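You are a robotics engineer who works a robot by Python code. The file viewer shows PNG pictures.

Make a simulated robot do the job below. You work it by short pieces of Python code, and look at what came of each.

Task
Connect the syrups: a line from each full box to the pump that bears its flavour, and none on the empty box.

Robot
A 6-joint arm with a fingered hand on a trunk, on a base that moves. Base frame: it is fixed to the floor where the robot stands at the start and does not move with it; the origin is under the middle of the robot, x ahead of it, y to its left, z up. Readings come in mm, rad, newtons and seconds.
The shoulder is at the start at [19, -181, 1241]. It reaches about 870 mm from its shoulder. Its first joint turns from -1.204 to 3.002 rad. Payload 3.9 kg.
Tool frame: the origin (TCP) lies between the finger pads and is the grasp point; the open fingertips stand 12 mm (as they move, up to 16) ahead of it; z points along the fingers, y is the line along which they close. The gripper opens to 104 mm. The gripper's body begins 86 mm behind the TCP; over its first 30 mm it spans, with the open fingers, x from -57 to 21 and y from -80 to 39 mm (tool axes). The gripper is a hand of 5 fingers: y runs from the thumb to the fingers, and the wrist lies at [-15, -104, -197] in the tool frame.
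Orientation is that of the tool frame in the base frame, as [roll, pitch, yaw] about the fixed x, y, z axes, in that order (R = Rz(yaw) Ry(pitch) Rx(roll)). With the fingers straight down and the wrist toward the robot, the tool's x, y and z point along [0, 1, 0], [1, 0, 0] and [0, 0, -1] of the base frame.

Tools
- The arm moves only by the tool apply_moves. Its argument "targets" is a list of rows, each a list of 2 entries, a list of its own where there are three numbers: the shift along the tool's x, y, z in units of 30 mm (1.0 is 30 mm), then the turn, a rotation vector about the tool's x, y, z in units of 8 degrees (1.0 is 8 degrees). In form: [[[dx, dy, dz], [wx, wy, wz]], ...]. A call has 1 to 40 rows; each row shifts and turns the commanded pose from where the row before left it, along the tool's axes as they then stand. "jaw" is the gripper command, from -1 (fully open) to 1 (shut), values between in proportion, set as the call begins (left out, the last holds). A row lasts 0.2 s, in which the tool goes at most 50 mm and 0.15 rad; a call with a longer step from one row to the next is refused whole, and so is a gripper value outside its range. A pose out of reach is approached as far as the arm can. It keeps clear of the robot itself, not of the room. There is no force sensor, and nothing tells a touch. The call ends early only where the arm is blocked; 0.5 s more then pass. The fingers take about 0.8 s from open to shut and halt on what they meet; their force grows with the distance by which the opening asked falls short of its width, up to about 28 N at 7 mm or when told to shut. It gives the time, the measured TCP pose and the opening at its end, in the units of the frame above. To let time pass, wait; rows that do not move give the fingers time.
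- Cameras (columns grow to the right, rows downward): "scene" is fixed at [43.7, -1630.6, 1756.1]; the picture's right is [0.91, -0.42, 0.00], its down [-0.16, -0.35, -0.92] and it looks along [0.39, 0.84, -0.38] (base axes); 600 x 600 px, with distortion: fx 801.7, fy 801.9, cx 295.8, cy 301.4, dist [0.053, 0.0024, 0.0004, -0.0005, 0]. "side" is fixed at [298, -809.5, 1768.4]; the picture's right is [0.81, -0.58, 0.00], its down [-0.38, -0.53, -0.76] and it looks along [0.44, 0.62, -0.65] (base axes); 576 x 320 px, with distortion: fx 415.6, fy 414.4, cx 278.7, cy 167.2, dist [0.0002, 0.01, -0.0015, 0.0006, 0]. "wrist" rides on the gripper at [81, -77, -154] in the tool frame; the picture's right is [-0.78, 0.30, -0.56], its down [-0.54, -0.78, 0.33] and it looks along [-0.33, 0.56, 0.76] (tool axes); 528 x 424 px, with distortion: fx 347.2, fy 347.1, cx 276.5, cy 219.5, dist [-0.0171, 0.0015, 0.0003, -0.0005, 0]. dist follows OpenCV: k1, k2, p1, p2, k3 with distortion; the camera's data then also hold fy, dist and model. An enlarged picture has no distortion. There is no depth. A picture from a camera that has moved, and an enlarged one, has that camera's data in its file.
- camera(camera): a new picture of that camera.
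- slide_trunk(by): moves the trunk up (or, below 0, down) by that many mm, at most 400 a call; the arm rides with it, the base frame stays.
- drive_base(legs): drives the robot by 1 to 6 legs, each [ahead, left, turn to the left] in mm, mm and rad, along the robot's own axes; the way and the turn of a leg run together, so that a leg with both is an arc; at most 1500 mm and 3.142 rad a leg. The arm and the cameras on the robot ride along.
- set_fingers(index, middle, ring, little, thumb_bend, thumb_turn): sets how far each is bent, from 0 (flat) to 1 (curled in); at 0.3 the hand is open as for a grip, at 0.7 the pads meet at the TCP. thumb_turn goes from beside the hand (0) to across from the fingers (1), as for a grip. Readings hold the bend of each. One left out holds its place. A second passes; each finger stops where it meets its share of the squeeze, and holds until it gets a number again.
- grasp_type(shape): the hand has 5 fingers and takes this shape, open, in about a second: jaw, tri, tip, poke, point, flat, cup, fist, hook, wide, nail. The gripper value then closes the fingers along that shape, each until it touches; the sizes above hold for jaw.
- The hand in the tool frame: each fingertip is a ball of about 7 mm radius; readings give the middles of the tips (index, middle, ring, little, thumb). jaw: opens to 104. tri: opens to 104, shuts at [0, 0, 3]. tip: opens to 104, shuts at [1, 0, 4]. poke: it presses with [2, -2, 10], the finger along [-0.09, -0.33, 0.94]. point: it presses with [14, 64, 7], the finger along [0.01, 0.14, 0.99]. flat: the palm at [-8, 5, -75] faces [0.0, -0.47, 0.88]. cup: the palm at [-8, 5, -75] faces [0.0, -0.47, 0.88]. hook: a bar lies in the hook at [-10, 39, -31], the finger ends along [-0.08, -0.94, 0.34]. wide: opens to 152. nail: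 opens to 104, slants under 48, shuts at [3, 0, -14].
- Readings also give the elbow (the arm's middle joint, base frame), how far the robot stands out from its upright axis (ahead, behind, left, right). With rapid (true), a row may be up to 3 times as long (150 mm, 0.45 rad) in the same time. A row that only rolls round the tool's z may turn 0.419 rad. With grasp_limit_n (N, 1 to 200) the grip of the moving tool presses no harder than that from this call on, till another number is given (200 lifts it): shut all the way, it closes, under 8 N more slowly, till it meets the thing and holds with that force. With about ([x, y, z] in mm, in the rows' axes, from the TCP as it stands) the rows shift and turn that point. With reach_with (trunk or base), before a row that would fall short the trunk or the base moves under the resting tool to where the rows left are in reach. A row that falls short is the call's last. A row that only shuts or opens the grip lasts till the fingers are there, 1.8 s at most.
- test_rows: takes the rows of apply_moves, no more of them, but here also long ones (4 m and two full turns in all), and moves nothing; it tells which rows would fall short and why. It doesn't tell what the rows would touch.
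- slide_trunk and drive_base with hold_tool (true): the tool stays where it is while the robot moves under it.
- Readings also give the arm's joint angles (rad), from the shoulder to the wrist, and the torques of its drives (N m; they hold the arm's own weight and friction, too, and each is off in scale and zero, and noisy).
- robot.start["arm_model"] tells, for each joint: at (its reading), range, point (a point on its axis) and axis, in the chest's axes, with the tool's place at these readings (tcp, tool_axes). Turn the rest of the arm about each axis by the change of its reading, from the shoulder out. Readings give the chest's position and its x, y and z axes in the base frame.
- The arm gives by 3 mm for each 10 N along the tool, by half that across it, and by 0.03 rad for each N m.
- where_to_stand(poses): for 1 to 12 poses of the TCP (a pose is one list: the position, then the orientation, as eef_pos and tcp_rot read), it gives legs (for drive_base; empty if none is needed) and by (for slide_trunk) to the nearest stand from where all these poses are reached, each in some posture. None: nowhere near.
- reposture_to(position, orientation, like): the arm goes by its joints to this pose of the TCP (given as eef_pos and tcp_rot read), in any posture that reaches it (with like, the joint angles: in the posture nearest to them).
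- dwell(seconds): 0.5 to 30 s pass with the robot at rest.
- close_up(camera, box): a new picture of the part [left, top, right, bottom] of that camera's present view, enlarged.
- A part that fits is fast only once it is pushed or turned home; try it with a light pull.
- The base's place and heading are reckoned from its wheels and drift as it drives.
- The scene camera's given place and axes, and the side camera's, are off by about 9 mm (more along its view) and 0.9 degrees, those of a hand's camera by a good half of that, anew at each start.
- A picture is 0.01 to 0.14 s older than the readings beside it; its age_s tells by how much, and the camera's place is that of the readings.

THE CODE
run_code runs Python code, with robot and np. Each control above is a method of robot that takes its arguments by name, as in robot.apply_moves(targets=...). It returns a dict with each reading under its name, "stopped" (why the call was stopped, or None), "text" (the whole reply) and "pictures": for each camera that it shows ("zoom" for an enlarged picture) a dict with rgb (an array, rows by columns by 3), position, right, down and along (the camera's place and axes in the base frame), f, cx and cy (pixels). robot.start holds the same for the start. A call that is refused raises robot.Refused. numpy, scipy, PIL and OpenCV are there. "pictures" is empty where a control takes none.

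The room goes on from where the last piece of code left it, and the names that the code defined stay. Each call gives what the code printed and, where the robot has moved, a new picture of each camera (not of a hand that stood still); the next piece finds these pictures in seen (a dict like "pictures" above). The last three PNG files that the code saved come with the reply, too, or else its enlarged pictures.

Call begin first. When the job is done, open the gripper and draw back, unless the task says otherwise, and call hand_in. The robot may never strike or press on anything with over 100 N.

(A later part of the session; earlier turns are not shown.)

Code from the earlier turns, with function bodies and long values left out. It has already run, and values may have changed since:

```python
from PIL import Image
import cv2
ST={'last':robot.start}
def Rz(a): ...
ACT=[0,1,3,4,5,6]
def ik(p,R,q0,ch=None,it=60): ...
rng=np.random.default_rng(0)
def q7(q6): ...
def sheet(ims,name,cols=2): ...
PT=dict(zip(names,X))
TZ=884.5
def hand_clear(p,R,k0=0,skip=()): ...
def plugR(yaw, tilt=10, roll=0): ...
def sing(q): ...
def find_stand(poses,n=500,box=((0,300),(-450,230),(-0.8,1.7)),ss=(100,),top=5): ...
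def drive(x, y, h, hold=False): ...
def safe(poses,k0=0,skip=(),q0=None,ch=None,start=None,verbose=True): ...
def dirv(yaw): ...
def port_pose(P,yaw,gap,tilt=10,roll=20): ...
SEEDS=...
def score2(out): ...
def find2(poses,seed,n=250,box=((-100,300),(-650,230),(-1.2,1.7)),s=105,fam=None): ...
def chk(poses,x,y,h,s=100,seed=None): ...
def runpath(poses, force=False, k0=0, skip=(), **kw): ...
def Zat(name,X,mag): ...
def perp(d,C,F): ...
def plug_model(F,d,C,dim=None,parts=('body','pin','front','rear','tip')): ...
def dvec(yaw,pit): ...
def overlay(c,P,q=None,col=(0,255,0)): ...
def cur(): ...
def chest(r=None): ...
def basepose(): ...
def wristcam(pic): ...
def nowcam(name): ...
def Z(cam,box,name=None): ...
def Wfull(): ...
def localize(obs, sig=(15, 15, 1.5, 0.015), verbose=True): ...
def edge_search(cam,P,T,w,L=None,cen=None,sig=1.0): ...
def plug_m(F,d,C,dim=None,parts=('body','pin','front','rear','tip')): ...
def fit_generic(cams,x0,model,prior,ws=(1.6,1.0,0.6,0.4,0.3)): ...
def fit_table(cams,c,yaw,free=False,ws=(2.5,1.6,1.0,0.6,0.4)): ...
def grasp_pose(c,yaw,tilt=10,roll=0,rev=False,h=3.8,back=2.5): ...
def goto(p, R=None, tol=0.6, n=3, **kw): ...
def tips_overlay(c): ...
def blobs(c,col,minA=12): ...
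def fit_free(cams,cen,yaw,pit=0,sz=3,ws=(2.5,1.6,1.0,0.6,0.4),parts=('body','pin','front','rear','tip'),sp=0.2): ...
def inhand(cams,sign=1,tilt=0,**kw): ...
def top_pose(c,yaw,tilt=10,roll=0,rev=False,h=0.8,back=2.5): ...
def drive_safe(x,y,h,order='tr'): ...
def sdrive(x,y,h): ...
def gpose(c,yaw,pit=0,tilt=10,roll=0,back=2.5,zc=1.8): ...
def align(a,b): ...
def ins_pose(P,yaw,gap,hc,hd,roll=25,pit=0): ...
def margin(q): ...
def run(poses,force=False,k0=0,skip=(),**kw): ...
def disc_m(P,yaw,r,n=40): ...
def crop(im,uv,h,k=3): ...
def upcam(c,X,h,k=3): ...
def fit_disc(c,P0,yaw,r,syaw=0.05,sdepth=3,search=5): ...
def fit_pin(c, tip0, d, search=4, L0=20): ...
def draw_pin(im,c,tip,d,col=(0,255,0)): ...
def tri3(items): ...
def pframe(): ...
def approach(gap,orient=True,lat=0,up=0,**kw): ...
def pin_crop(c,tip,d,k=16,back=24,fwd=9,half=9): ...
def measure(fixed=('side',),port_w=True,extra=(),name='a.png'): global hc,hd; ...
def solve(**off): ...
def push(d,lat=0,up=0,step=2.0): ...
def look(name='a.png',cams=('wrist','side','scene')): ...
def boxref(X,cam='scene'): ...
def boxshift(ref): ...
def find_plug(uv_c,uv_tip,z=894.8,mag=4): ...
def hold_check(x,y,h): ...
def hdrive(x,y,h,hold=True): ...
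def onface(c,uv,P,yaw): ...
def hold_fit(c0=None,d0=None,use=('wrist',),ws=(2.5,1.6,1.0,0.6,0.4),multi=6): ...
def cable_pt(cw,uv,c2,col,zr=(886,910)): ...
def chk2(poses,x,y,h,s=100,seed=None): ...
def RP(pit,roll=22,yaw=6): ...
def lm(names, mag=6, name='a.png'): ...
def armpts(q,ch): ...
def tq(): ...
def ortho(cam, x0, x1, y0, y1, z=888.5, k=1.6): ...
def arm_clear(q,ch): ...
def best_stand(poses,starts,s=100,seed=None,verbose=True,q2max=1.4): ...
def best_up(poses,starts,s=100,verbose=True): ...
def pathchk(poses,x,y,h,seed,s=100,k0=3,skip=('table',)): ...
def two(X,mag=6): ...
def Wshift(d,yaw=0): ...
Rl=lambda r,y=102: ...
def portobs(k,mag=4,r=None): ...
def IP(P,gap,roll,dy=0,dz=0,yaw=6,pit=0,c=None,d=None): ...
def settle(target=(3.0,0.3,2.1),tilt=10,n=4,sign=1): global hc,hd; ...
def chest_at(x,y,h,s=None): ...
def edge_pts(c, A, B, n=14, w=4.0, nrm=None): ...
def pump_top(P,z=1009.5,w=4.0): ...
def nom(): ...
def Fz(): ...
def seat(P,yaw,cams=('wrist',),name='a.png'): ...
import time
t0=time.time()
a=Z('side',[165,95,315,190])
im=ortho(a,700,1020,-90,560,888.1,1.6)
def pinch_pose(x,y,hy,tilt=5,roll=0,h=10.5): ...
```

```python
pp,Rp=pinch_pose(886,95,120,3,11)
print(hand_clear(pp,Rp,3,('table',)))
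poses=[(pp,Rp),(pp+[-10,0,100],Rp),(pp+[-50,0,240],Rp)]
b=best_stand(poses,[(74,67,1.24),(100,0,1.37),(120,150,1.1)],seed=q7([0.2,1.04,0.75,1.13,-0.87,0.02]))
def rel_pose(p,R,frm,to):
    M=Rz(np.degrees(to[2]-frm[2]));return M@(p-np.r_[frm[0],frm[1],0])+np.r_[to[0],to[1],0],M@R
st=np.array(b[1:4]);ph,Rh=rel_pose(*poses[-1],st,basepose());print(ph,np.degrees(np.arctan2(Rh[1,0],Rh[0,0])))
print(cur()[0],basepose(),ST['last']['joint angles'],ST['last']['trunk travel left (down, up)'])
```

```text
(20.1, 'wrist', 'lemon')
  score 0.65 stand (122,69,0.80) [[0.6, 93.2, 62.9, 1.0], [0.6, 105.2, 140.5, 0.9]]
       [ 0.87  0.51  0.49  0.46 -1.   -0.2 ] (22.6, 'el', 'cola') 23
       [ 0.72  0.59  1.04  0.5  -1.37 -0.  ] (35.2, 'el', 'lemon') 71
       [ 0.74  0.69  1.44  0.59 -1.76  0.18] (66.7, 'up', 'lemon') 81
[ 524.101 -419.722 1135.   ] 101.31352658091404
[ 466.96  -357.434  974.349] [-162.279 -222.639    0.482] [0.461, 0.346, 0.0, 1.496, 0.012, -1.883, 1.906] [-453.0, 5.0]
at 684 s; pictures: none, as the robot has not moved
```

```python
sd=q7([0.2,1.04,0.75,1.13,-0.87,0.02])
for st in [(74,67,1.24),(90,0,1.37),(115,120,1.15),(130,60,1.2),(150,100,1.1)]:
    chk2([(pp,Rp),(pp+[-5,0,50],Rp),(pp+[-10,0,100],Rp),(pp+[-30,0,170],Rp),(pp+[-50,0,240],Rp)],*st,seed=sd)
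```

```text
stand 74 67 1.24 base 158
    [886.  95. 895.] e 0.0 [ 0.27  1.04  0.65  1.11 -0.89 -0.09] (34.7, 'el', 'lemon') 22 0.61
    [881.  95. 945.] e 0.0 [-0.08  1.23  0.98  1.31 -0.86  0.18] (78.3, 'fore', 'lemon') 31 0.94
    [876.  95. 995.] e 11.2 [-0.77  1.72  1.12  2.02 -0.49  0.23] (121.8, 'fore', 'cola') 4 0.38
    [ 856.   95. 1065.] e 179.2 [-0.2   1.38  1.54  1.24 -1.01  0.71] (102.5, 'fore', 'cola') 19 0.95
    [ 836.   95. 1135.] e 242.0 [-0.08  1.69  1.81  1.48 -1.2   0.95] (245.5, 'fore', 'far') 17 0.71
stand 90 0 1.37 base 161
    [886.  95. 895.] e 0.0 [-0.14  1.16  0.91  1.26 -0.76  0.26] (36.9, 'fore', 'lemon') 34 0.88
    [881.  95. 945.] e 0.2 [-0.91  1.67  1.11  2.03 -0.37  0.33] (78.0, 'fore', 'lemon') 0 0.24
    [876.  95. 995.] e 117.9 [-0.82  1.68  1.37  1.57 -0.43  0.82] (48.3, 'fore', 'cola') 14 0.34
    [ 856.   95. 1065.] e 324.9 [-0.83  1.82  1.84  1.49 -0.45  1.15] (41.9, 'fore', 'cola') 33 0.32
    [ 836.   95. 1135.] e 352.0 [-0.15  1.43  2.04  1.28 -1.34  1.2 ] (163.1, 'el', 'cola') 8 0.47
stand 115 120 1.15 base 110
    [886.  95. 895.] e 0.0 [-0.17  1.16  1.08  1.25 -0.78  0.19] (40.0, 'fore', 'lemon') 42 0.98
    [881.  95. 945.] e 1.6 [-0.75  1.61  1.26  1.75 -0.43  0.34] (77.5, 'fore', 'lemon') 0 0.4
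    [876.  95. 995.] e 112.2 [-0.66  1.65  1.47  1.52 -0.53  0.64] (82.2, 'fore', 'cola') 13 0.49
    [ 856.   95. 1065.] e 249.2 [-0.67  1.79  1.82  1.49 -0.55  0.92] (86.8, 'fore', 'cola') 31 0.49
    [ 836.   95. 1135.] e 283.8 [ 0.01  1.38  2.02  1.28 -1.41  0.97] (153.7, 'up', 'lemon') 13 0.49
stand 130 60 1.2 base 114
    [886.  95. 895.] e 0.0 [-0.22  1.15  1.2   1.12 -0.78  0.41] (27.9, 'fore', 'lemon') 46 0.93
    [881.  95. 945.] e 14.2 [-0.78  1.62  1.36  1.51 -0.41  0.67] (62.4, 'fore', 'lemon') 9 0.37
    [876.  95. 995.] e 110.8 [-0.78  1.73  1.56  1.46 -0.43  0.86] (59.8, 'fore', 'cola') 25 0.37
    [ 856.   95. 1065.] e 211.0 [-0.02  1.26  1.84  1.15 -1.35  0.84] (113.1, 'up', 'lemon') 28 0.65
    [ 836.   95. 1135.] e 262.2 [-0.04  1.4   2.04  1.27 -1.38  1.05] (158.9, 'up', 'lemon') 10 0.48
stand 150 100 1.1 base 90
    [886.  95. 895.] e 0.0 [-0.19  1.12  1.28  1.06 -0.82  0.39] (25.4, 'fore', 'lemon') 51 0.96
    [881.  95. 945.] e 5.6 [-0.6   1.5   1.46  1.3  -0.55  0.66] (61.1, 'fore', 'lemon') 4 0.55
    [876.  95. 995.] e 106.0 [-0.6   1.65  1.62  1.38 -0.59  0.77] (88.8, 'fore', 'cola') 17 0.55
    [ 856.   95. 1065.] e 197.4 [-0.6   1.8   1.89  1.43 -0.62  0.97] (101.9, 'fore', 'cola') 34 0.55
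    [ 836.   95. 1135.] e 223.9 [ 0.03  1.38  2.04  1.26 -1.42  0.96] (152.3, 'up', 'lemon') 12 0.47
at 684 s; pictures: none, as the robot has not moved
```

```python
t0=time.time();res=[]
for (x,y,cd) in [(890,88,108),(872,138,111),(850,190,115),(818,247,117)]:
  for dy in (0,20,35):
    for tilt in (-8,8):
        roll=4;hy=cd+dy
        p,R=pinch_pose(x,y,hy,tilt,roll);h=hand_clear(p,R,3,('table',))
        if h[0]<12: continue
        b=best_stand([(p,R)],[(150,50,1.15),(150,150,0.3)],verbose=False,seed=sd)
        print(x,y,hy,roll,tilt,'hand',h,'score %.2f stand (%.0f,%.0f,%.2f)'%b[:4],b[4][0][0][ACT].round(2),b[4][0][1])
print(time.time()-t0)
```

```text
890 88 108 4 -8 hand (25.1, 'wrist', 'lemon') score 0.40 stand (144,203,0.35) [ 1.    0.17  0.32  0.03 -0.74 -0.15] (14.1, 'fore', 'cola')
890 88 143 4 8 hand (23.8, 'wrist', 'lemon') score 1.08 stand (148,105,1.16) [-0.33  1.27  1.07  1.93 -0.66 -0.55] (37.9, 'fore', 'lemon')
872 138 111 4 -8 hand (39.8, 'wrist', 'cola') score 0.35 stand (157,214,0.21) [ 1.03 -0.03  0.28 -0.08 -0.72 -0.14] (12.1, 'fore', 'cola')
872 138 111 4 8 hand (18.4, 'wrist', 'lemon') score 0.88 stand (65,189,1.24) [-0.49  1.29  0.96  1.69 -0.43  0.18] (32.1, 'fore', 'cola')
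872 138 131 4 -8 hand (40.1, 'wrist', 'lemon') score 0.65 stand (181,194,0.14) [ 0.99 -0.08  0.41  0.17 -0.84 -0.65] (22.6, 'el', 'cola')
872 138 131 4 8 hand (12.2, 'wrist', 'lemon') score 1.30 stand (133,182,1.06) [-0.27  1.2   1.2   1.54 -0.62 -0.12] (45.9, 'fore', 'cola')
872 138 146 4 -8 hand (25.4, 'wrist', 'lemon') score 1.08 stand (94,185,1.15) [-0.38  1.26  1.13  1.58 -0.52 -0.44] (37.8, 'fore', 'cola')
872 138 146 4 8 hand (24.7, 'wrist', 'lemon') score 1.30 stand (142,100,1.16) [-0.19  1.18  1.16  1.64 -0.73 -0.38] (45.6, 'fore', 'lemon')
850 190 115 4 -8 hand (25.1, 'wrist', 'cola') score 0.31 stand (112,210,0.39) [ 1.02  0.07  0.29 -0.03 -0.72 -0.13] (10.8, 'fore', 'cola')
850 190 115 4 8 hand (40.7, 'wrist', 'cola') score 0.58 stand (144,172,0.33) [ 0.98  0.04  0.41  0.27 -0.85 -0.2 ] (20.4, 'fore', 'cola')
850 190 135 4 -8 hand (35.6, 'cam', 'cola') score 0.60 stand (153,205,0.22) [ 0.99 -0.06  0.4   0.19 -0.84 -0.66] (21.2, 'fore', 'cola')
850 190 135 4 8 hand (49.3, 'wrist', 'lemon') score 1.22 stand (102,182,1.15) [-0.3   1.23  1.16  1.63 -0.6  -0.18] (42.8, 'fore', 'cola')
850 190 150 4 -8 hand (18.5, 'cam', 'cola') score 0.87 stand (43,48,1.50) [-0.45  1.29  0.92  1.75 -0.46 -0.42] (30.4, 'fore', 'cola')
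850 190 150 4 8 hand (52.9, 'wrist', 'lemon') score 1.30 stand (138,88,1.22) [-0.22  1.18  1.24  1.57 -0.69 -0.28] (53.3, 'fore', 'cola')
818 247 117 4 8 hand (18.2, 'wrist', 'cola') score 0.57 stand (134,201,0.27) [ 0.98 -0.08  0.42  0.2  -0.85 -0.19] (20.1, 'fore', 'cola')
818 247 137 4 8 hand (43.2, 'cam', 'far') score 1.05 stand (51,182,1.29) [-0.35  1.27  1.03  1.82 -0.57 -0.27] (36.8, 'fore', 'cola')
818 247 152 4 -8 hand (23.9, 'cam', 'far') score 0.70 stand (6,185,1.16) [ 0.46  0.93  0.65  1.12 -0.88 -0.81] (24.6, 'fore', 'cola')
818 247 152 4 8 hand (40.4, 'cam', 'cola') score 1.30 stand (100,137,1.26) [-0.23  1.2   1.18  1.67 -0.7  -0.37] (45.9, 'fore', 'cola')
21.47576904296875
at 684 s; pictures: none, as the robot has not moved
```

```python
pp,Rp=pinch_pose(865,155,135,8,4)
Hs=[(pp+[-15,0,240],plugR(135,8,4)),(pp+[0,0,100],Rp),(pp+[0,0,40],Rp),(pp,Rp),(pp+[0,0,25],Rp),(np.array([835,260,925]),plugR(145,8,8)),(np.array([815,340,915]),plugR(145,8,8))]
for st in [(122,69,0.8),(150,80,0.8),(140,100,0.9),(125,100,0.95),(150,40,1.0),(135,130,1.13)]:
    pathchk(Hs,*st,seed=q7([0.6,0.7,1.4,0.7,-1.6,0]))
```

```text
stand 122 69 0.8 base 121 first 0.0 [ 0.84  0.63  1.3   0.71 -1.62 -0.06] (74.6, 'up', 'lemon') 83
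[865. 155. 995.] err 0.0 marg 0.42 sing 70 [ 0.73  0.56  1.03  0.69 -1.29 -0.23] (64.5, 'mcpL', 'part') (34.7, 'el', 'lemon')
[865. 155. 935.] err 0.0 marg 0.75 sing 55 [ 0.74  0.52  0.85  0.69 -1.14 -0.33] (42.9, 'wrist', 'lemon') (14.2, 'el', 'lemon')
[865. 155. 895.] err 0.0 marg 0.59 sing 33 [ 0.8   0.49  0.62  0.7  -1.01 -0.44] (23.2, 'wrist', 'lemon') (10.1, 'el', 'cola')
[865. 155. 920.] err 0.0 marg 0.68 sing 42 [ 0.75  0.51  0.78  0.69 -1.1  -0.36] (27.9, 'wrist', 'lemon') (11.1, 'el', 'cola')
[835. 260. 925.] err 7.3 marg 0.20 sing 5 [ 0.99  0.31  0.5   0.52 -1.11 -0.48] (46.5, 'wrist', 'lemon') (13.5, 'el', 'cola')
[815. 340. 915.] err 44.9 marg 0.31 sing 7 [ 1.03  0.18  0.43  0.39 -1.04 -0.37] (47.0, 'cam', 'far') (43.4, 'el', 'cola')
stand 150 80 0.8 base 92 first 0.0 [ 0.71  0.7   1.49  0.79 -1.65  0.05] (50.8, 'up', 'lemon') 85
[865. 155. 995.] err 0.0 marg 0.40 sing 86 [ 0.58  0.61  1.26  0.74 -1.33 -0.11] (64.5, 'mcpL', 'part') (18.7, 'el', 'lemon')
[865. 155. 935.] err 0.0 marg 0.71 sing 80 [ 0.56  0.56  1.12  0.72 -1.2  -0.2 ] (42.9, 'wrist', 'lemon') (-8.0, 'el', 'lemon')
[865. 155. 895.] err 0.0 marg 0.77 sing 69 [ 0.58  0.52  0.98  0.72 -1.1  -0.28] (23.2, 'wrist', 'lemon') (-21.9, 'el', 'lemon')
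[865. 155. 920.] err 0.0 marg 0.78 sing 73 [ 0.56  0.54  1.07  0.72 -1.16 -0.23] (27.9, 'wrist', 'lemon') (-18.1, 'el', 'lemon')
[835. 260. 925.] err 0.0 marg 0.57 sing 57 [ 0.8   0.32  0.82  0.53 -1.23 -0.37] (46.5, 'wrist', 'lemon') (-10.8, 'el', 'lemon')
[815. 340. 915.] err 0.0 marg 0.40 sing 19 [ 1.01  0.18  0.44  0.4  -1.02 -0.37] (47.0, 'cam', 'far') (10.3, 'el', 'cola')
stand 140 100 0.9 base 100 first 0.0 [ 0.48  1.03  1.57  1.07 -1.46  0.17] (81.1, 'up', 'lemon') 57
[865. 155. 995.] err 0.0 marg 0.58 sing 59 [ 0.38  0.85  1.34  0.95 -1.22 -0.02] (64.5, 'mcpL', 'part') (33.7, 'el', 'lemon')
[865. 155. 935.] err 0.0 marg 0.81 sing 75 [ 0.38  0.76  1.2   0.91 -1.12 -0.13] (42.9, 'wrist', 'lemon') (1.3, 'el', 'lemon')
[865. 155. 895.] err 0.0 marg 0.92 sing 69 [ 0.41  0.7   1.07  0.89 -1.05 -0.22] (23.2, 'wrist', 'lemon') (-17.2, 'el', 'lemon')
[865. 155. 920.] err 0.0 marg 0.91 sing 71 [ 0.39  0.74  1.16  0.9  -1.09 -0.16] (27.9, 'wrist', 'lemon') (-11.8, 'el', 'lemon')
[835. 260. 925.] err 0.0 marg 0.75 sing 69 [ 0.66  0.5   0.99  0.67 -1.25 -0.3 ] (46.5, 'wrist', 'lemon') (-8.1, 'el', 'cola')
[815. 340. 915.] err 0.0 marg 0.58 sing 54 [ 0.8   0.33  0.78  0.5  -1.16 -0.29] (47.0, 'cam', 'far') (-2.8, 'el', 'cola')
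stand 125 100 0.95 base 115 first 0.0 [ 0.4   1.15  1.53  1.18 -1.36  0.18] (106.0, 'up', 'lemon') 46
[865. 155. 995.] err 0.0 marg 0.67 sing 47 [ 0.34  0.93  1.29  1.03 -1.17 -0.03] (64.5, 'mcpL', 'part') (44.9, 'el', 'lemon')
[865. 155. 935.] err 0.0 marg 0.86 sing 67 [ 0.36  0.83  1.15  0.98 -1.08 -0.14] (42.9, 'wrist', 'lemon') (10.6, 'el', 'lemon')
[865. 155. 895.] err 0.0 marg 0.96 sing 60 [ 0.4   0.76  1.01  0.96 -1.01 -0.24] (23.2, 'wrist', 'lemon') (-8.6, 'el', 'lemon')
[865. 155. 920.] err 0.0 marg 0.95 sing 63 [ 0.37  0.8   1.1   0.97 -1.06 -0.18] (27.9, 'wrist', 'lemon') (-3.1, 'el', 'lemon')
[835. 260. 925.] err 0.0 marg 0.78 sing 61 [ 0.66  0.57  0.93  0.73 -1.22 -0.32] (46.5, 'wrist', 'lemon') (-0.6, 'el', 'cola')
[815. 340. 915.] err 0.0 marg 0.65 sing 46 [ 0.82  0.4   0.72  0.55 -1.14 -0.31] (47.0, 'cam', 'far') (3.7, 'el', 'cola')
stand 150 40 1.0 base 97 first 0.0 [ 0.39  1.1   1.64  1.08 -1.4   0.32] (89.6, 'up', 'lemon') 49
[865. 155. 995.] err 0.0 marg 0.64 sing 51 [ 0.3   0.89  1.41  0.92 -1.18  0.13] (64.5, 'mcpL', 'part') (31.7, 'up', 'lemon')
[865. 155. 935.] err 0.0 marg 0.85 sing 77 [ 0.3   0.79  1.28  0.87 -1.08  0.03] (42.9, 'wrist', 'lemon') (-1.1, 'el', 'lemon')
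[865. 155. 895.] err 0.0 marg 0.96 sing 75 [ 0.33  0.73  1.15  0.85 -1.01 -0.06] (23.2, 'wrist', 'lemon') (-21.6, 'el', 'lemon')
[865. 155. 920.] err 0.0 marg 0.95 sing 77 [ 0.31  0.77  1.23  0.86 -1.06  0.  ] (27.9, 'wrist', 'lemon') (-15.5, 'el', 'lemon')
[835. 260. 925.] err 0.0 marg 0.76 sing 71 [ 0.63  0.51  1.    0.64 -1.22 -0.2 ] (46.5, 'wrist', 'lemon') (-12.1, 'el', 'lemon')
[815. 340. 915.] err 0.0 marg 0.59 sing 48 [ 0.83  0.34  0.72  0.47 -1.11 -0.22] (47.0, 'cam', 'far') (-4.2, 'el', 'cola')
stand 135 130 1.13 base 102 first 231.0 [-0.01  1.39  1.91  1.33 -1.1   0.62] (155.3, 'up', 'lemon') 16
[865. 155. 995.] err 223.0 marg 0.50 sing 1 [-0.66  1.71  1.3   2.26 -0.39 -0.25] (64.5, 'mcpL', 'part') (93.0, 'fore', 'cola')
[865. 155. 935.] err 25.6 marg 0.06 sing 0 [-0.6   1.5   1.38  1.77 -0.38  0.05] (42.9, 'wrist', 'lemon') (76.8, 'fore', 'cola')
[865. 155. 895.] err 0.0 marg 0.75 sing 37 [-0.29  1.2   1.27  1.46 -0.6  -0.01] (23.2, 'wrist', 'lemon') (42.5, 'fore', 'cola')
[865. 155. 920.] err 0.0 marg 0.71 sing 33 [-0.44  1.34  1.34  1.58 -0.51  0.06] (27.9, 'wrist', 'lemon') (52.3, 'fore', 'cola')
[835. 260. 925.] err 0.0 marg 0.80 sing 39 [ 0.12  0.97  1.3   1.12 -1.04 -0.04] (46.5, 'wrist', 'lemon') (23.1, 'el', 'cola')
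[815. 340. 915.] err 0.0 marg 0.85 sing 68 [ 0.36  0.73  1.21  0.84 -1.15 -0.04] (47.0, 'cam', 'far') (-10.7, 'el', 'cola')
at 684 s; pictures: none, as the robot has not moved
```

```python
print(SEEDS)
rg=np.array(robot.start['arm_model']['range'])
def allsol(p,R,st,n=14):
    ch=chest_at(*st);out=[]
    for k in range(n):
        q0=rg[:,0]+rng.random(7)*(rg[:,1]-rg[:,0])
        if k%2==0:q0[1]=rng.uniform(1.7,2.5)
        q,e=ik(p,R,q0,ch,80)
        if e<0.5 and not any(np.abs(q-o).max()<0.05 for o in out):out.append(q)
    return [(q[ACT].round(2),arm_clear(q,ch),round(sing(q)),round(margin(q),2)) for q in out]
for nm,(p,R) in dict(pinch=pinch_pose(880,110,110,8,4),fw=gpose([850,120,894.8],0,0,10,0,3),fwm=gpose([850,120,894.8],-30,0,10,0,3)).items():
    for st in [(150,150,0.6),(150,100,1.0),(150,0,1.4),(150,200,1.3)]:
        print(nm,st,allsol(p,R,st))
```

```text
{'dn': [0.4, 0.5, 0.0, 1.6, 0.0, -1.3, 1.2], 'dnflip': [0.4, 0.5, 0.0, 1.6, 2.4, 1.3, -1.5], 'up': [-0.7, 2.1, 0.0, 1.5, 0.5, -0.6, 2.0], 'out': [0.0, 1.1, 0.0, 1.6, 0.3, -1.0, 1.8]}
pinch (150, 150, 0.6) [(array([ 0.61,  0.43,  0.95,  0.47, -1.03,  0.02]), (-21.3, 'el', 'cola'), 74, np.float64(0.68))]
pinch (150, 100, 1.0) [(array([-0.04,  0.94,  1.35,  0.76, -0.83,  0.61]), (-6.2, 'el', 'lemon'), 72, np.float64(1.11))]
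pinch (150, 0, 1.4) []
pinch (150, 200, 1.3) []
fw (150, 150, 0.6) [(array([ 0.93,  0.28,  0.52,  2.65,  1.57, -1.13]), (20.6, 'el', 'cola'), 27, np.float64(0.21))]
fw (150, 100, 1.0) [(array([ 0.53,  0.46,  0.88, -0.2 , -1.78,  2.3 ]), (-51.4, 'el', 'cola'), 71, np.float64(0.22))]
fw (150, 0, 1.4) [(array([ 0.18,  0.81,  1.07,  0.34, -1.89,  2.63]), (-30.1, 'el', 'cola'), 56, np.float64(0.12)), (array([ 0.21,  1.01,  0.88, -2.69,  1.79, -0.7 ]), (30.2, 'el', 'cola'), 64, np.float64(0.17))]
fw (150, 200, 1.3) [(array([-0.69,  1.43,  1.11, -1.93,  1.31, -0.53]), (97.6, 'fore', 'part'), 28, np.float64(0.47))]
fwm (150, 150, 0.6) []
fwm (150, 100, 1.0) []
fwm (150, 0, 1.4) []
fwm (150, 200, 1.3) [(array([-0.14,  1.2 ,  0.75, -2.19,  1.7 , -0.45]), (54.3, 'fore', 'part'), 45, np.float64(0.31))]
at 684 s; pictures: none, as the robot has not moved
```

```python
pp,Rp=pinch_pose(888,95,142,8,4)
b=best_stand([(pp,Rp),(pp+[0,0,18],Rp)],[(148,105,1.16),(130,60,1.2)],seed=sd)
SB=np.array(b[1:4]);ch=chest_at(*SB)
q0=b[4][0][0]
for z in (895,915,940,970,1010,1060,1130,1200):
    row=[]
    for y in (95,125,155,185,215,245,275,305):
        x=888-(y-95)*0.2
        q,e=ik(np.array([x,y,z]),Rp,q7([0.3,0.9,1.2,1.1,-1.1,-0.2]),ch,60)
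        row.append('%4d/%2d/%.1f'%(arm_clear(q,ch)[0],sing(q),q[1]) if e<0.5 else '     --    ')
    print(z,' '.join(row))
```

```text
score 1.05 stand (142,135,1.10) [[1.0, 123.8, 94.6, 1.2]]
       [-0.17  1.2   1.02  1.77 -0.77 -0.55] (36.9, 'fore', 'lemon') 40
       [-0.26  1.28  1.08  1.86 -0.72 -0.52] (52.1, 'fore', 'lemon') 37
895   36/40/1.2   43/45/1.2   40/50/1.1   27/55/1.1   14/60/1.0    2/65/0.9   -9/69/0.8  -17/72/0.8
915   53/36/1.3   59/41/1.2   62/46/1.2   46/52/1.1   30/59/1.0   17/65/1.0    2/71/0.9   -6/75/0.8
940   78/24/1.4   81/29/1.4   86/37/1.3   73/45/1.2   52/54/1.1   37/62/1.0   19/70/0.9    7/76/0.8
970      --      112/ 3/1.7  118/13/1.5  110/29/1.4   85/44/1.2   60/55/1.1   40/65/1.0   25/74/0.9
1010      --          --          --          --      137/18/1.4   99/41/1.2   68/56/1.1   45/68/1.0
1060      --          --          --          --          --      167/13/1.5  101/42/1.2   65/58/1.0
1130      --          --          --          --          --          --      141/27/1.3   92/48/1.1
1200      --          --          --          --          --          --      143/30/1.3  108/48/1.1
at 684 s; pictures: none, as the robot has not moved
```

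```python
HOV=(np.array([846,305,1180.]),Rp)
ph,Rh=rel_pose(*HOV,SB,basepose());print(ph,np.degrees(np.arctan2(Rh[1,0],Rh[0,0])))
path=[(np.array([450,-365,1010.]),plugR(20,15,15)),(np.array([450,-400,1080.]),plugR(50,20,4)),(np.array([470,-450,1140.]),plugR(80,15,0)),(ph,Rh)]
safe(path,0)
```

```text
[ 510.469 -489.682 1180.   ] 106.24404731754028
[ 450. -365. 1010.] err 0.0 marg 0.12 sing 107 [ 0.37  0.37  1.7  -0.05 -1.89  1.7 ] (59.3, 'pipI', 'tonic') (142.7, 'fore', 'tonic')
[ 450. -400. 1080.] err 0.0 marg 0.13 sing 59 [ 0.16  0.76  2.02  0.3  -1.66  1.49] (58.4, 'pipI', 'tonic') (184.3, 'fore', 'tonic')
[ 470. -450. 1140.] err 58.9 marg 0.41 sing 12 [-0.15  1.58  1.99  1.04 -0.94  1.3 ] (66.9, 'pipI', 'tonic') (257.2, 'fore', 'tonic')
[ 510. -490. 1180.] err 45.5 marg 0.50 sing 7 [ 0.54  1.12  1.53  1.13 -1.5   0.21] (99.5, 'ti', 'tonic') (284.0, 'fore', 'tonic')
at 684 s; pictures: none, as the robot has not moved
```

```python
path=[(np.array([450,-350,1010.]),plugR(20,15,15)),(np.array([455,-340,1090.]),plugR(45,22,4)),(np.array([490,-350,1140.]),plugR(75,18,0)),(np.array([530,-420,1170.]),plugR(100,10,2)),(ph,Rh)]
safe(path,0)
```

```text
[ 450. -350. 1010.] err 0.0 marg 0.12 sing 113 [ 0.4   0.32  1.68 -0.11 -1.89  1.68] (58.6, 'pipI', 'tonic') (142.5, 'fore', 'tonic')
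[ 455. -340. 1090.] err 0.0 marg 0.13 sing 91 [ 0.36  0.4   1.94 -0.06 -1.79  1.34] (50.4, 'pipI', 'tonic') (185.0, 'fore', 'tonic')
[ 490. -350. 1140.] err 0.0 marg 0.23 sing 76 [ 0.44  0.68  1.9   0.43 -1.63  0.96] (58.2, 'pipI', 'tonic') (245.0, 'fore', 'tonic')
[ 530. -420. 1170.] err 0.0 marg 0.40 sing 70 [ 0.64  0.86  1.57  0.82 -1.58  0.35] (69.3, 'tm', 'tonic') (266.1, 'fore', 'tonic')
[ 510. -490. 1180.] err 0.0 marg 0.44 sing 46 [ 0.54  1.12  1.53  1.13 -1.5   0.21] (98.4, 'ti', 'tonic') (288.2, 'fore', 'tonic')
at 684 s; pictures: none, as the robot has not moved
```

```python
ok=runpath(path,k0=0)
if ok:
    print(drive_safe(90,100,1.10,'rt'))
    if drive_safe(90,100,1.10,'rt'):
        b=basepose();drive(b[0],b[1],1.10);drive(90,100,1.10)
    print(cur()[0],basepose())
    L=lm(['CtBL','CtBR','LtBL','R1','R2'],4)
```

```text
[ 510. -490. 1180.] err 0.0 marg 0.44 sing 46 [ 0.54  1.12  1.53  1.13 -1.5   0.21] (98.4, 'ti', 'tonic') (288.2, 'fore', 'tonic')
t 688.2 pos [ 490.3 -492.9 1180.5] rot [-3.069 -0.139  1.83 ] w 39.8 stop None
   err [ 1.495 -1.301  2.049] [0.55, 1.11, 0.0, 1.548, 1.11, -1.522, 0.225]
drive check [(99.6, 'tm', 'cola'), (113.9, 'up', 'lemon')] 127
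True
drive check [(99.6, 'tm', 'cola'), (113.9, 'up', 'lemon')] 127
t 690.5 pos [ 532.1  -63.8 1178.8] rot [-3.07  -0.138  2.429] w 39.8 stop None
  base [-168.003 -221.45     1.085]
t 694.3 pos [ 791.   246.8 1178.3] rot [-3.07  -0.14   2.429] w 39.8 stop None
  base [84.923 93.526  1.078]
t 695.7 pos [ 796.5  254.3 1179.1] rot [-3.07  -0.138  2.429] w 39.8 stop None
  base [ 91.564 101.756   1.081]
[ 803.583  262.027 1180.649] [ 91.564 101.756   1.081]
CtBL not in view [ 63.483 480.182]
CtBR not in view [118.218 743.849]
LtBL not in view [291.844 721.022]
R1 not in view [314.419 547.376]
R2 not in view [337.316 514.967]
at 696 s; pictures: scene, wrist, side
```

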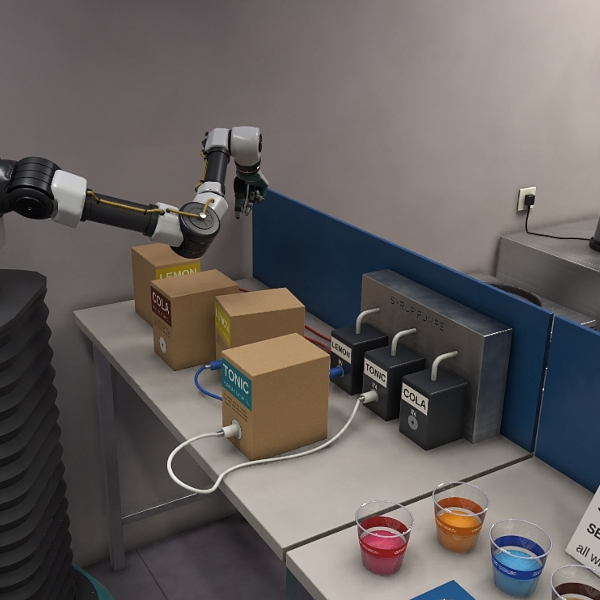

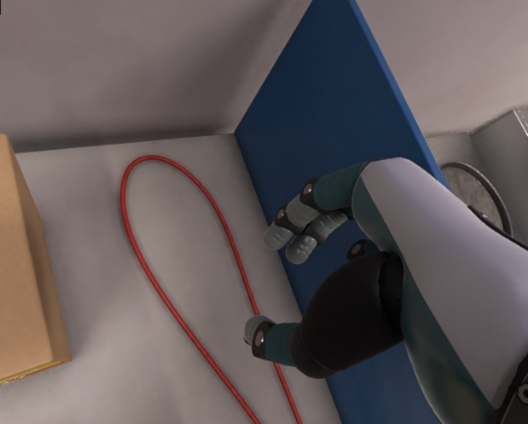

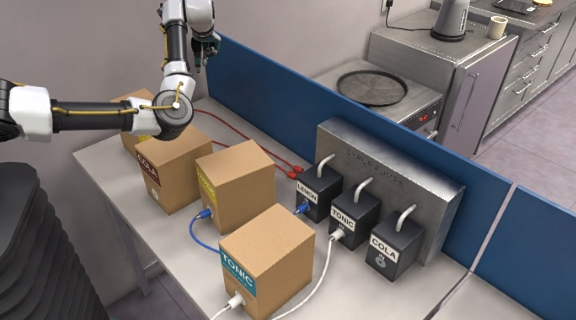

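```python
w=Wfull();a=Z('side',[165,95,315,190])
i1=ortho(w,640,1020,150,600,888.1,1.6);i2=ortho(a,640,1020,150,600,888.1,1.6)
sheet([i1,i2],'a.png',2)
p,R=cur();cs=two(p,6);ims=[]
for c in cs: ims.append(overlay(c,np.array(ST['last']['fingertips'])@R.T+p))
sheet(ims,'b.png',2)
```

```text
at 696 s; pictures: a.png, b.png
```

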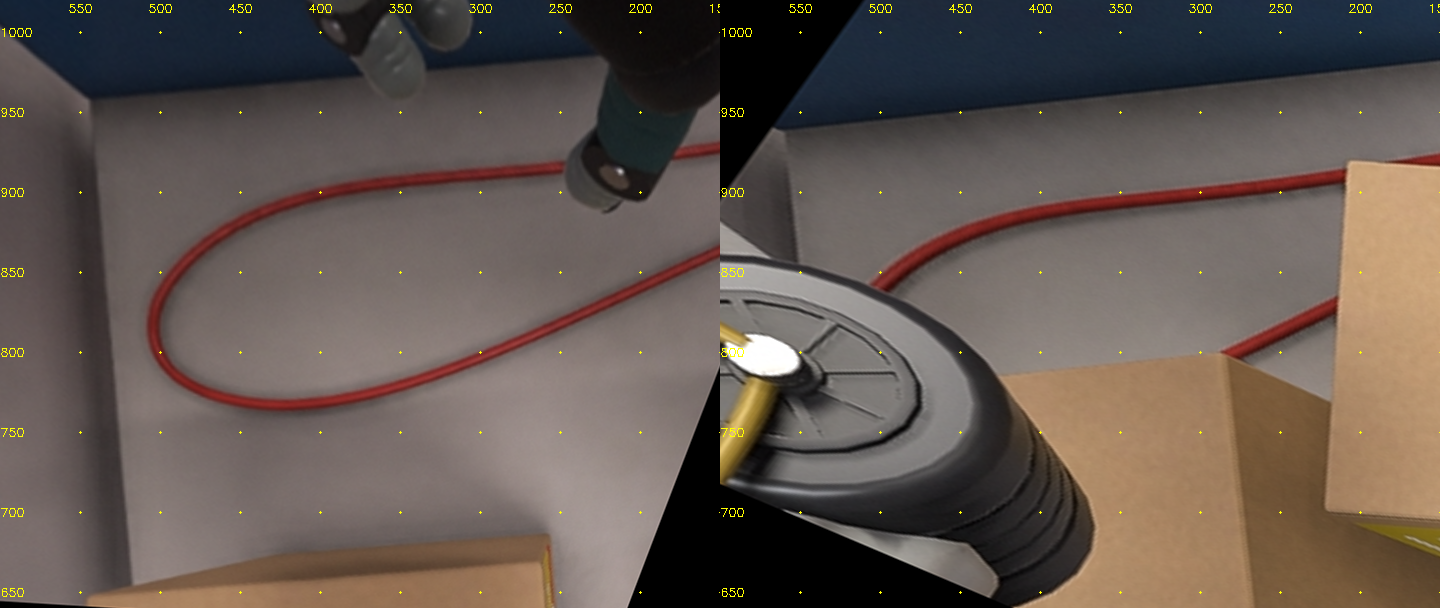

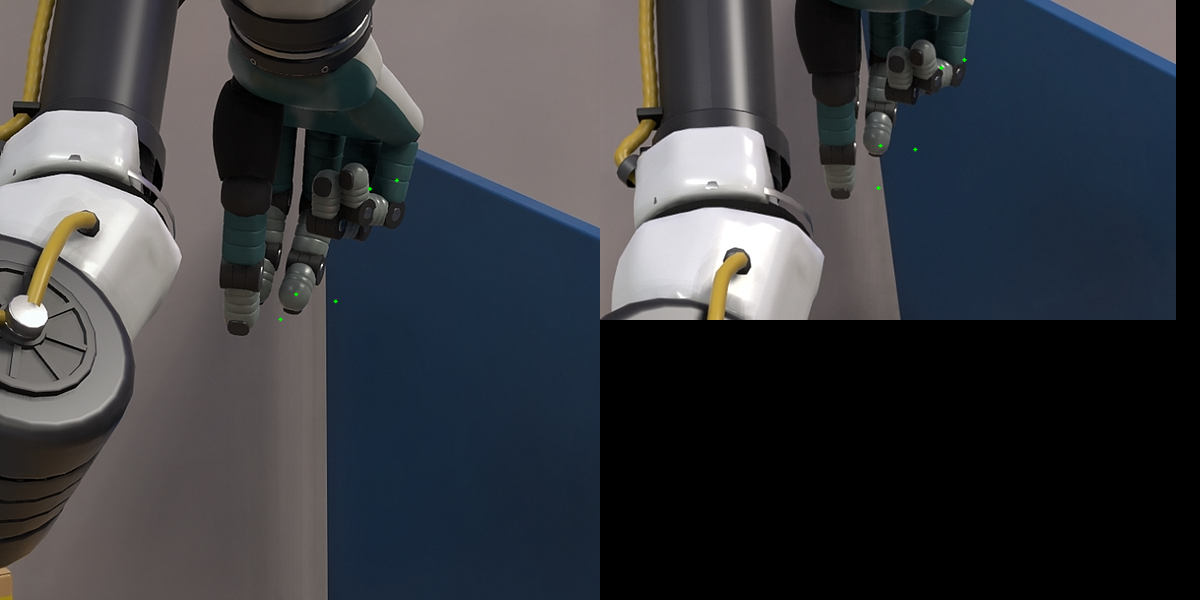

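```python
Wshift(np.array([-12,17,0.]),1.1);print(basepose(),cur()[0])
sdrive(*SB)
w=Wfull()
i1=ortho(w,640,1020,100,600,888.1,1.6);i2=ortho(a,640,1020,100,600,888.1,1.6)
sheet([i1,i2],'a.png',2)
p,R=cur();sheet([tips_overlay(c) for c in two(p,6)],'b.png',2)
print(basepose(),cur()[0],ST['last']['joint angles'])
```

```text
[ 82.772 105.117   1.101] [ 791.583  279.027 1180.649]
drive check [(68.7, 'pipL', 'part'), (105.6, 'up', 'lemon')] 94
t 697.4 pos [ 856.9  282.  1179. ] rot [-3.068 -0.14   2.43 ] w 39.8 stop None
  base [140.19  131.655   1.102]
[140.19  131.655   1.102] [ 850.868  309.039 1180.549] [0.546, 1.112, 0.0, 1.553, 1.112, -1.518, 0.229]
at 697 s; pictures: scene, wrist, side, a.png, b.png
```

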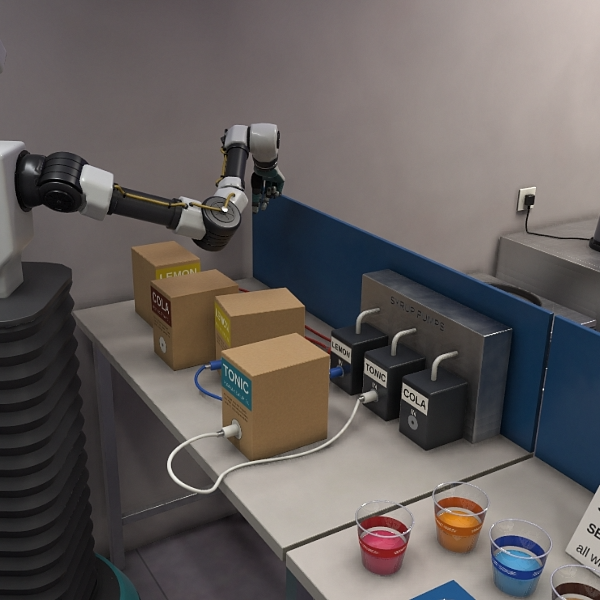

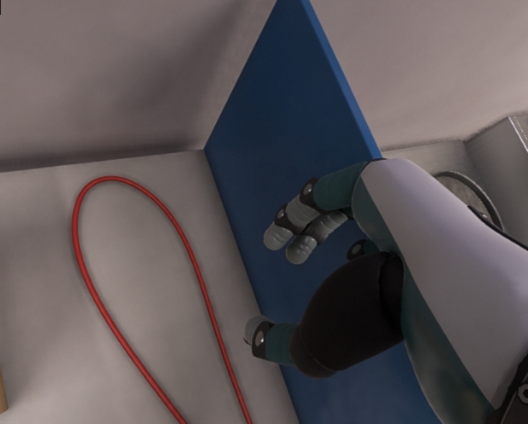

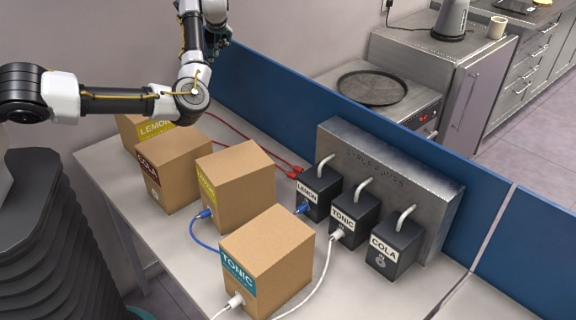

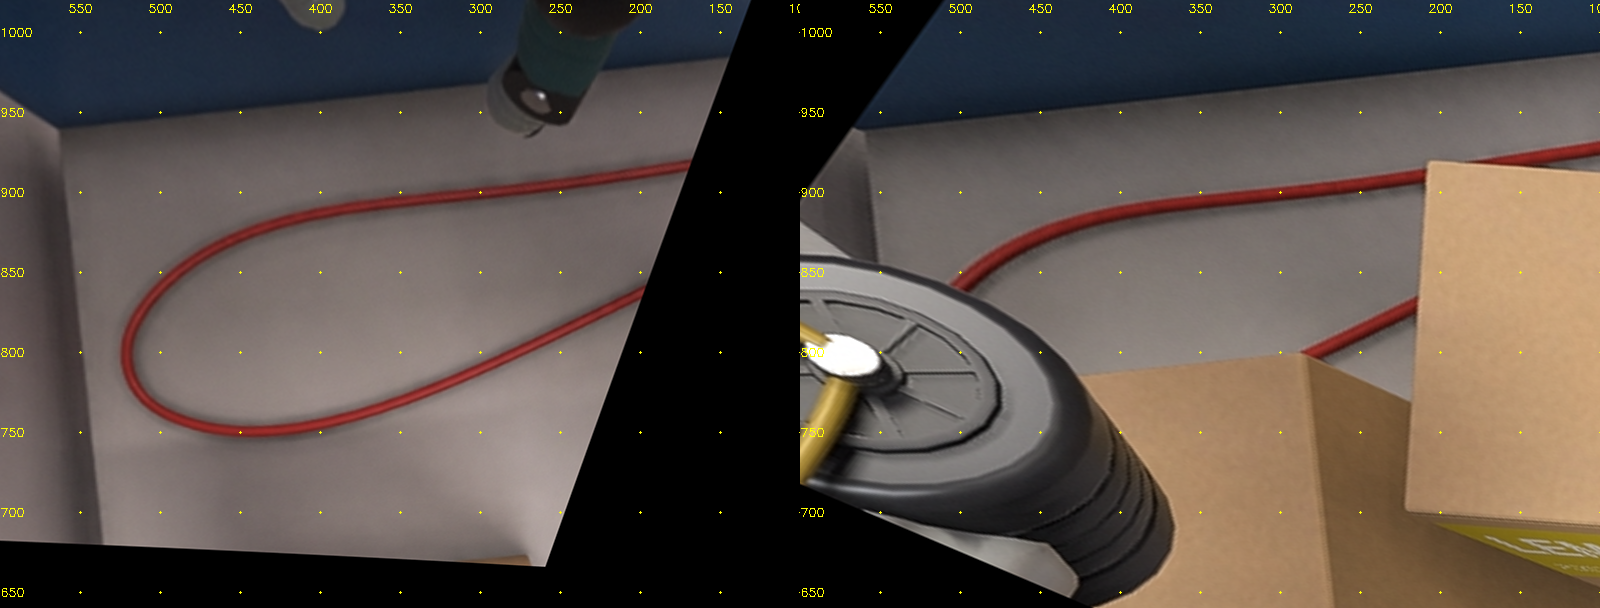

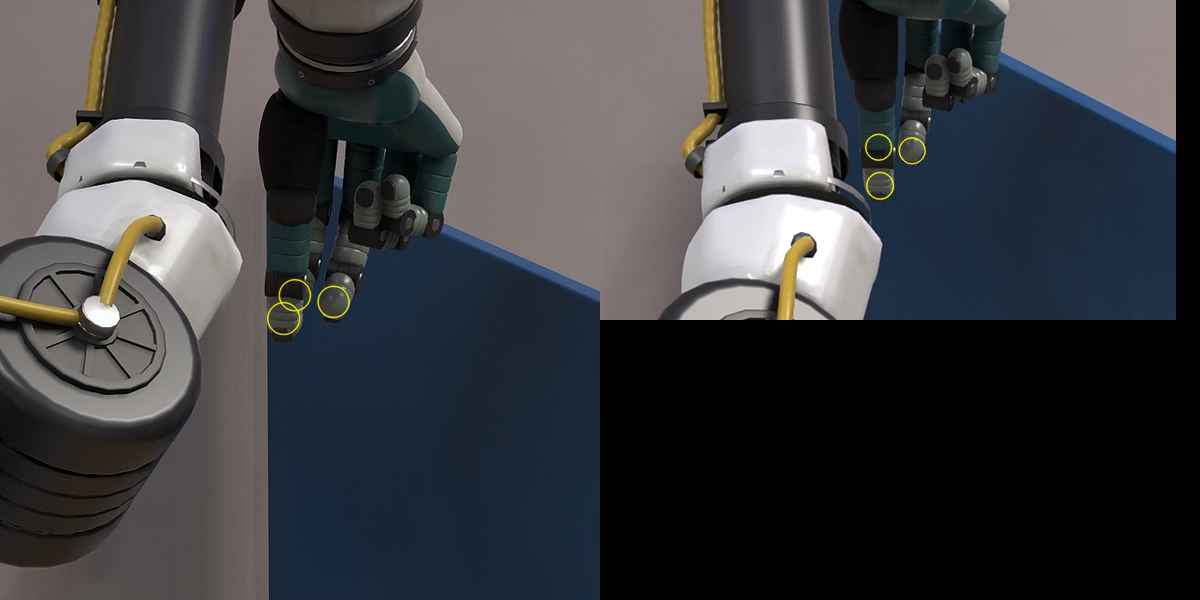

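```python
refs={k:boxref(PT[k],'side') for k in ('LtFR','CtFL')}
ok=runpath([(np.array([848,300,1075.]),Rp),(np.array([858,235,1000.]),Rp),(np.array([870,175,955.]),Rp),(np.array([880,130,932.]),Rp)],k0=0,skip=())
w=Wfull()
i1=ortho(w,780,1020,-60,260,888.1,3);Image.fromarray(i1).save('a.png')
sheet([Zat('scene',np.array([720,0,1100]),3)['rgb'],Zat('side',np.array([720,0,1100]),2.5)['rgb']],'b.png',2)
```

```text
[880. 130. 932.] err 0.0 marg 0.77 sing 28 [-0.37  1.37  1.23  1.87 -0.62 -0.36] (35.1, 'tm', 'table') (78.0, 'fore', 'lemon')
t 700.9 pos [880.  102.7 928.6] rot [-3.069 -0.141  2.43 ] w 39.8 stop None
   err [ 0.877  0.765 -1.851] [-0.396, 1.381, 0.0, 1.251, 1.861, -0.602, -0.332]
at 701 s; pictures: scene, wrist, side, a.png, b.png
```

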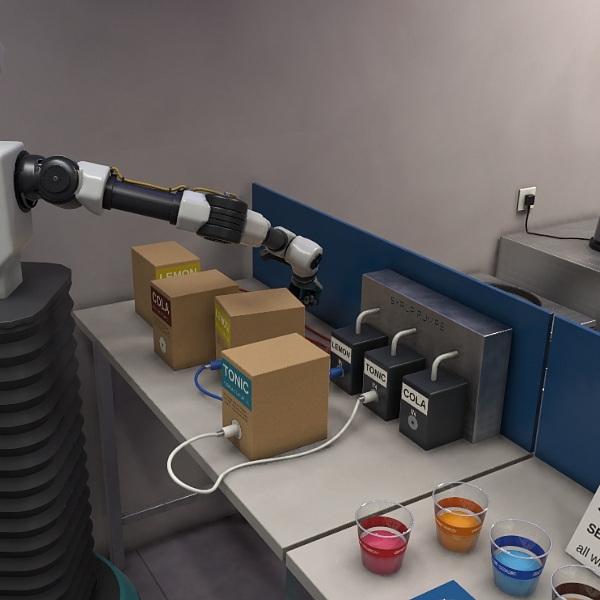

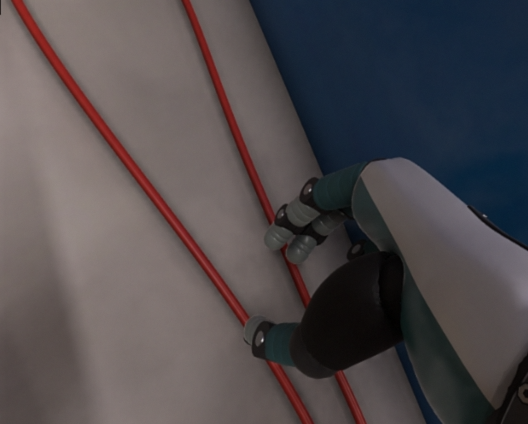

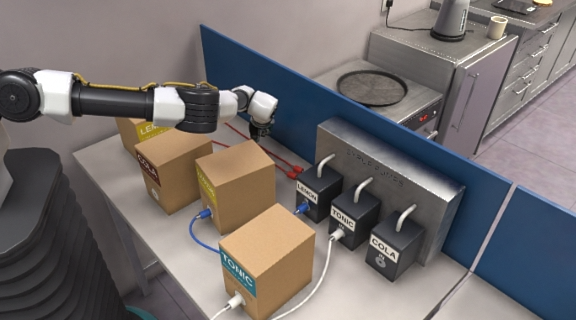

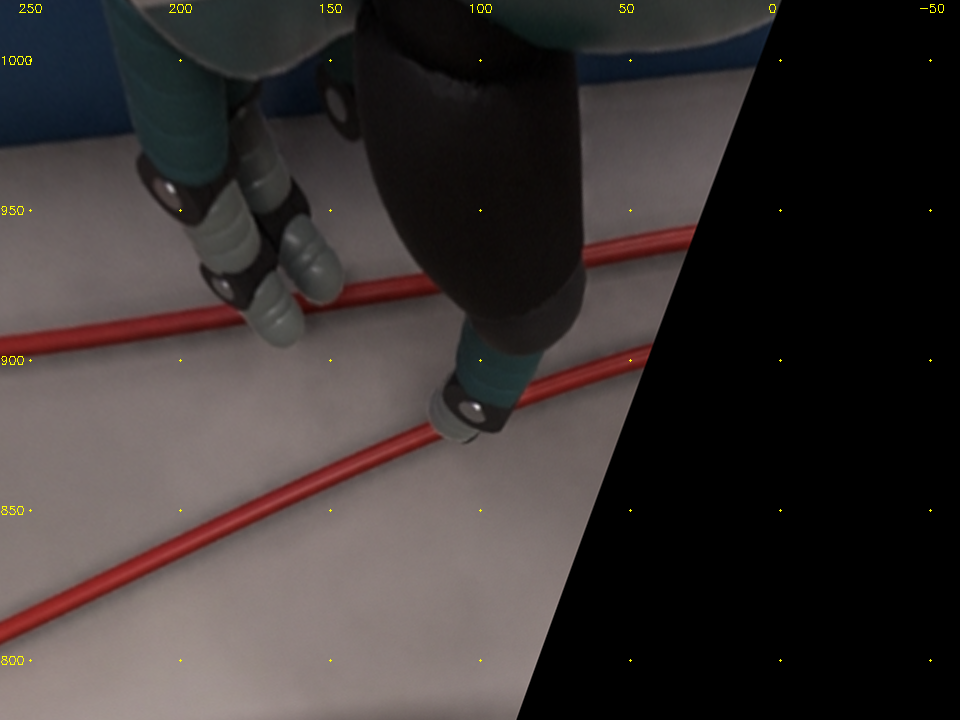

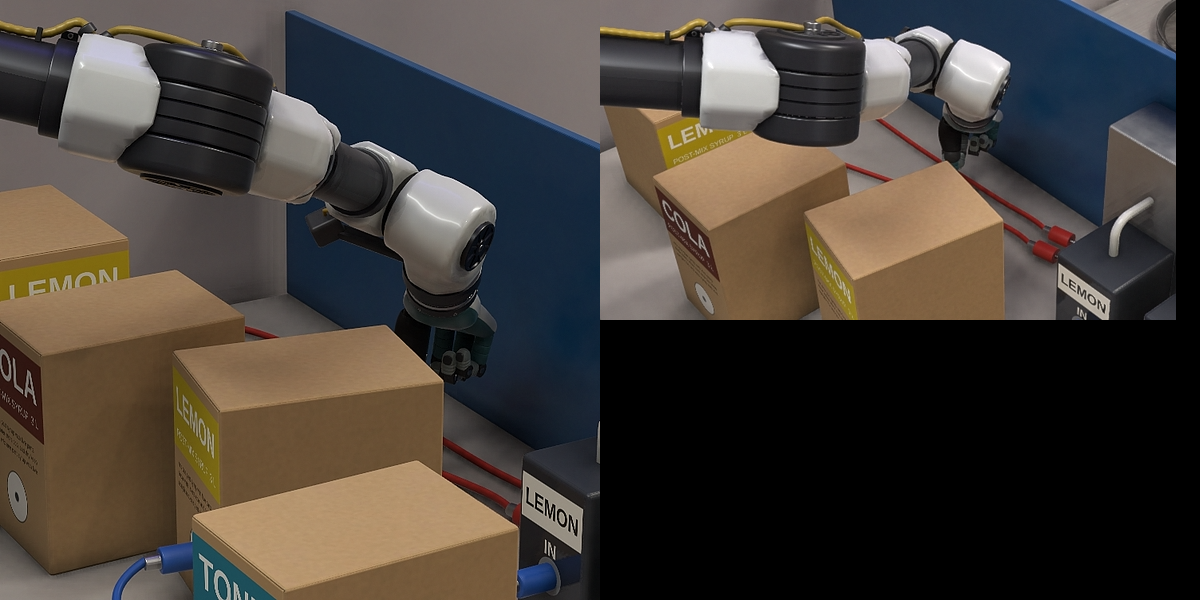

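```python
q=np.array(ST['last']['joint angles']);ch=chest()
for (x,y) in [(884.5,95),(878,112),(872,126)]:
  for hy in (138,146,152):
    for tilt,roll in ((4,2),(6,3),(8,1)):
        p,R=pinch_pose(x,y,hy,tilt,roll,11);qq,e=ik(p,R,q,ch)
        print(x,y,hy,tilt,roll,hand_clear(p,R,3,('table',)),arm_clear(qq,ch),round(sing(qq)),round(e,1))
```

```text
884.5 95 138 4 2 (-2.2, 'wrist', 'lemon') (30.2, 'fore', 'lemon') 38 0.0
884.5 95 138 6 3 (4.3, 'wrist', 'lemon') (32.2, 'fore', 'lemon') 39 0.0
884.5 95 138 8 1 (2.6, 'wrist', 'lemon') (29.6, 'fore', 'lemon') 39 0.0
884.5 95 146 4 2 (9.2, 'wrist', 'lemon') (35.6, 'fore', 'lemon') 40 0.0
884.5 95 146 6 3 (16.4, 'wrist', 'lemon') (38.5, 'fore', 'lemon') 40 0.0
884.5 95 146 8 1 (16.8, 'wrist', 'lemon') (36.6, 'fore', 'lemon') 39 0.0
884.5 95 152 4 2 (18.7, 'wrist', 'lemon') (40.6, 'fore', 'lemon') 39 0.0
884.5 95 152 6 3 (26.1, 'wrist', 'lemon') (41.3, 'fore', 'lemon') 38 0.0
884.5 95 152 8 1 (27.9, 'wrist', 'lemon') (39.3, 'fore', 'lemon') 35 0.0
878 112 138 4 2 (-2.3, 'wrist', 'lemon') (34.7, 'fore', 'lemon') 40 0.0
878 112 138 6 3 (2.9, 'wrist', 'lemon') (37.6, 'fore', 'lemon') 41 0.0
878 112 138 8 1 (-1.7, 'wrist', 'lemon') (33.8, 'fore', 'lemon') 41 0.0
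878 112 146 4 2 (6.5, 'wrist', 'lemon') (40.3, 'fore', 'lemon') 42 0.0
878 112 146 6 3 (13.0, 'wrist', 'lemon') (42.4, 'fore', 'lemon') 42 0.0
878 112 146 8 1 (11.1, 'wrist', 'lemon') (38.8, 'fore', 'lemon') 42 0.0
878 112 152 4 2 (14.8, 'wrist', 'lemon') (43.4, 'fore', 'lemon') 42 0.0
878 112 152 6 3 (22.0, 'wrist', 'lemon') (43.9, 'fore', 'lemon') 41 0.0
878 112 152 8 1 (21.6, 'wrist', 'lemon') (40.6, 'fore', 'lemon') 40 0.0
872 126 138 4 2 (1.5, 'wrist', 'lemon') (37.1, 'fore', 'lemon') 40 0.0
872 126 138 6 3 (5.3, 'wrist', 'lemon') (40.4, 'fore', 'lemon') 43 0.0
872 126 138 8 1 (-1.5, 'wrist', 'lemon') (38.6, 'fore', 'lemon') 43 0.0
872 126 146 4 2 (7.5, 'wrist', 'lemon') (44.0, 'fore', 'lemon') 44 0.0
872 126 146 6 3 (13.2, 'wrist', 'lemon') (45.4, 'fore', 'lemon') 44 0.0
872 126 146 8 1 (9.1, 'wrist', 'lemon') (42.2, 'fore', 'lemon') 44 0.0
872 126 152 4 2 (14.4, 'wrist', 'lemon') (46.6, 'fore', 'lemon') 44 0.0
872 126 152 6 3 (21.0, 'wrist', 'lemon') (47.5, 'fore', 'lemon') 44 0.0
872 126 152 8 1 (18.8, 'wrist', 'lemon') (43.5, 'fore', 'lemon') 43 0.0
at 701 s; pictures: none, as the robot has not moved
```

```python
pp,Rp=pinch_pose(884.5,95,150,6,2,13)
ok=runpath([(pp+[-2,15,22],Rp),(pp+[0,0,10],Rp)],k0=3)
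def tipz():
    p,R=cur();return ((np.array(ST['last']['fingertips'])[[0,1,4]]@R.T+p)-[0,0,TZ+7]).round(1)
def pinchview(name='a.png',half=60,k=6):
    p,R=cur();w=Zat('wrist',p,2.2);x0,x1,y0,y1=p[0]-half,p[0]+half,p[1]-half,p[1]+half
    im=ortho(w,x0,x1,y0,y1,888.1,k)
    for t in tipz(): cv2.circle(im,(int((y1-t[1])*k),int((x1-t[0])*k)),7*k,(0,255,0),1)
    cv2.drawMarker(im,(int(half*k),int(half*k)),(0,255,0),cv2.MARKER_CROSS,16,1)
    sheet([im,Zat('wrist',p,3)['rgb']],name,2)
print(tipz());pinchview()
sheet([Zat('scene',np.array([800,0,1090]),6)['rgb'],Zat('side',np.array([800,0,1090]),5)['rgb']],'b.png',2)
```

```text
[884.  95. 908.] err 0.0 marg 0.88 sing 36 [-0.25  1.27  1.04  1.97 -0.75 -0.76] (25.1, 'wrist', 'lemon') (50.2, 'fore', 'lemon')
t 702.0 pos [880.9  65.4 906.8] rot [-3.11  -0.1    2.573] w 39.8 stop None
   err [-1.283 -1.472  0.849] [-0.333, 1.316, 0.0, 1.084, 2.039, -0.695, -0.759]
[[888.  121.6  12.2]
 [903.8 112.6  11.2]
 [869.1  68.9  14.9]]
at 702 s; pictures: scene, wrist, side, a.png, b.png
```

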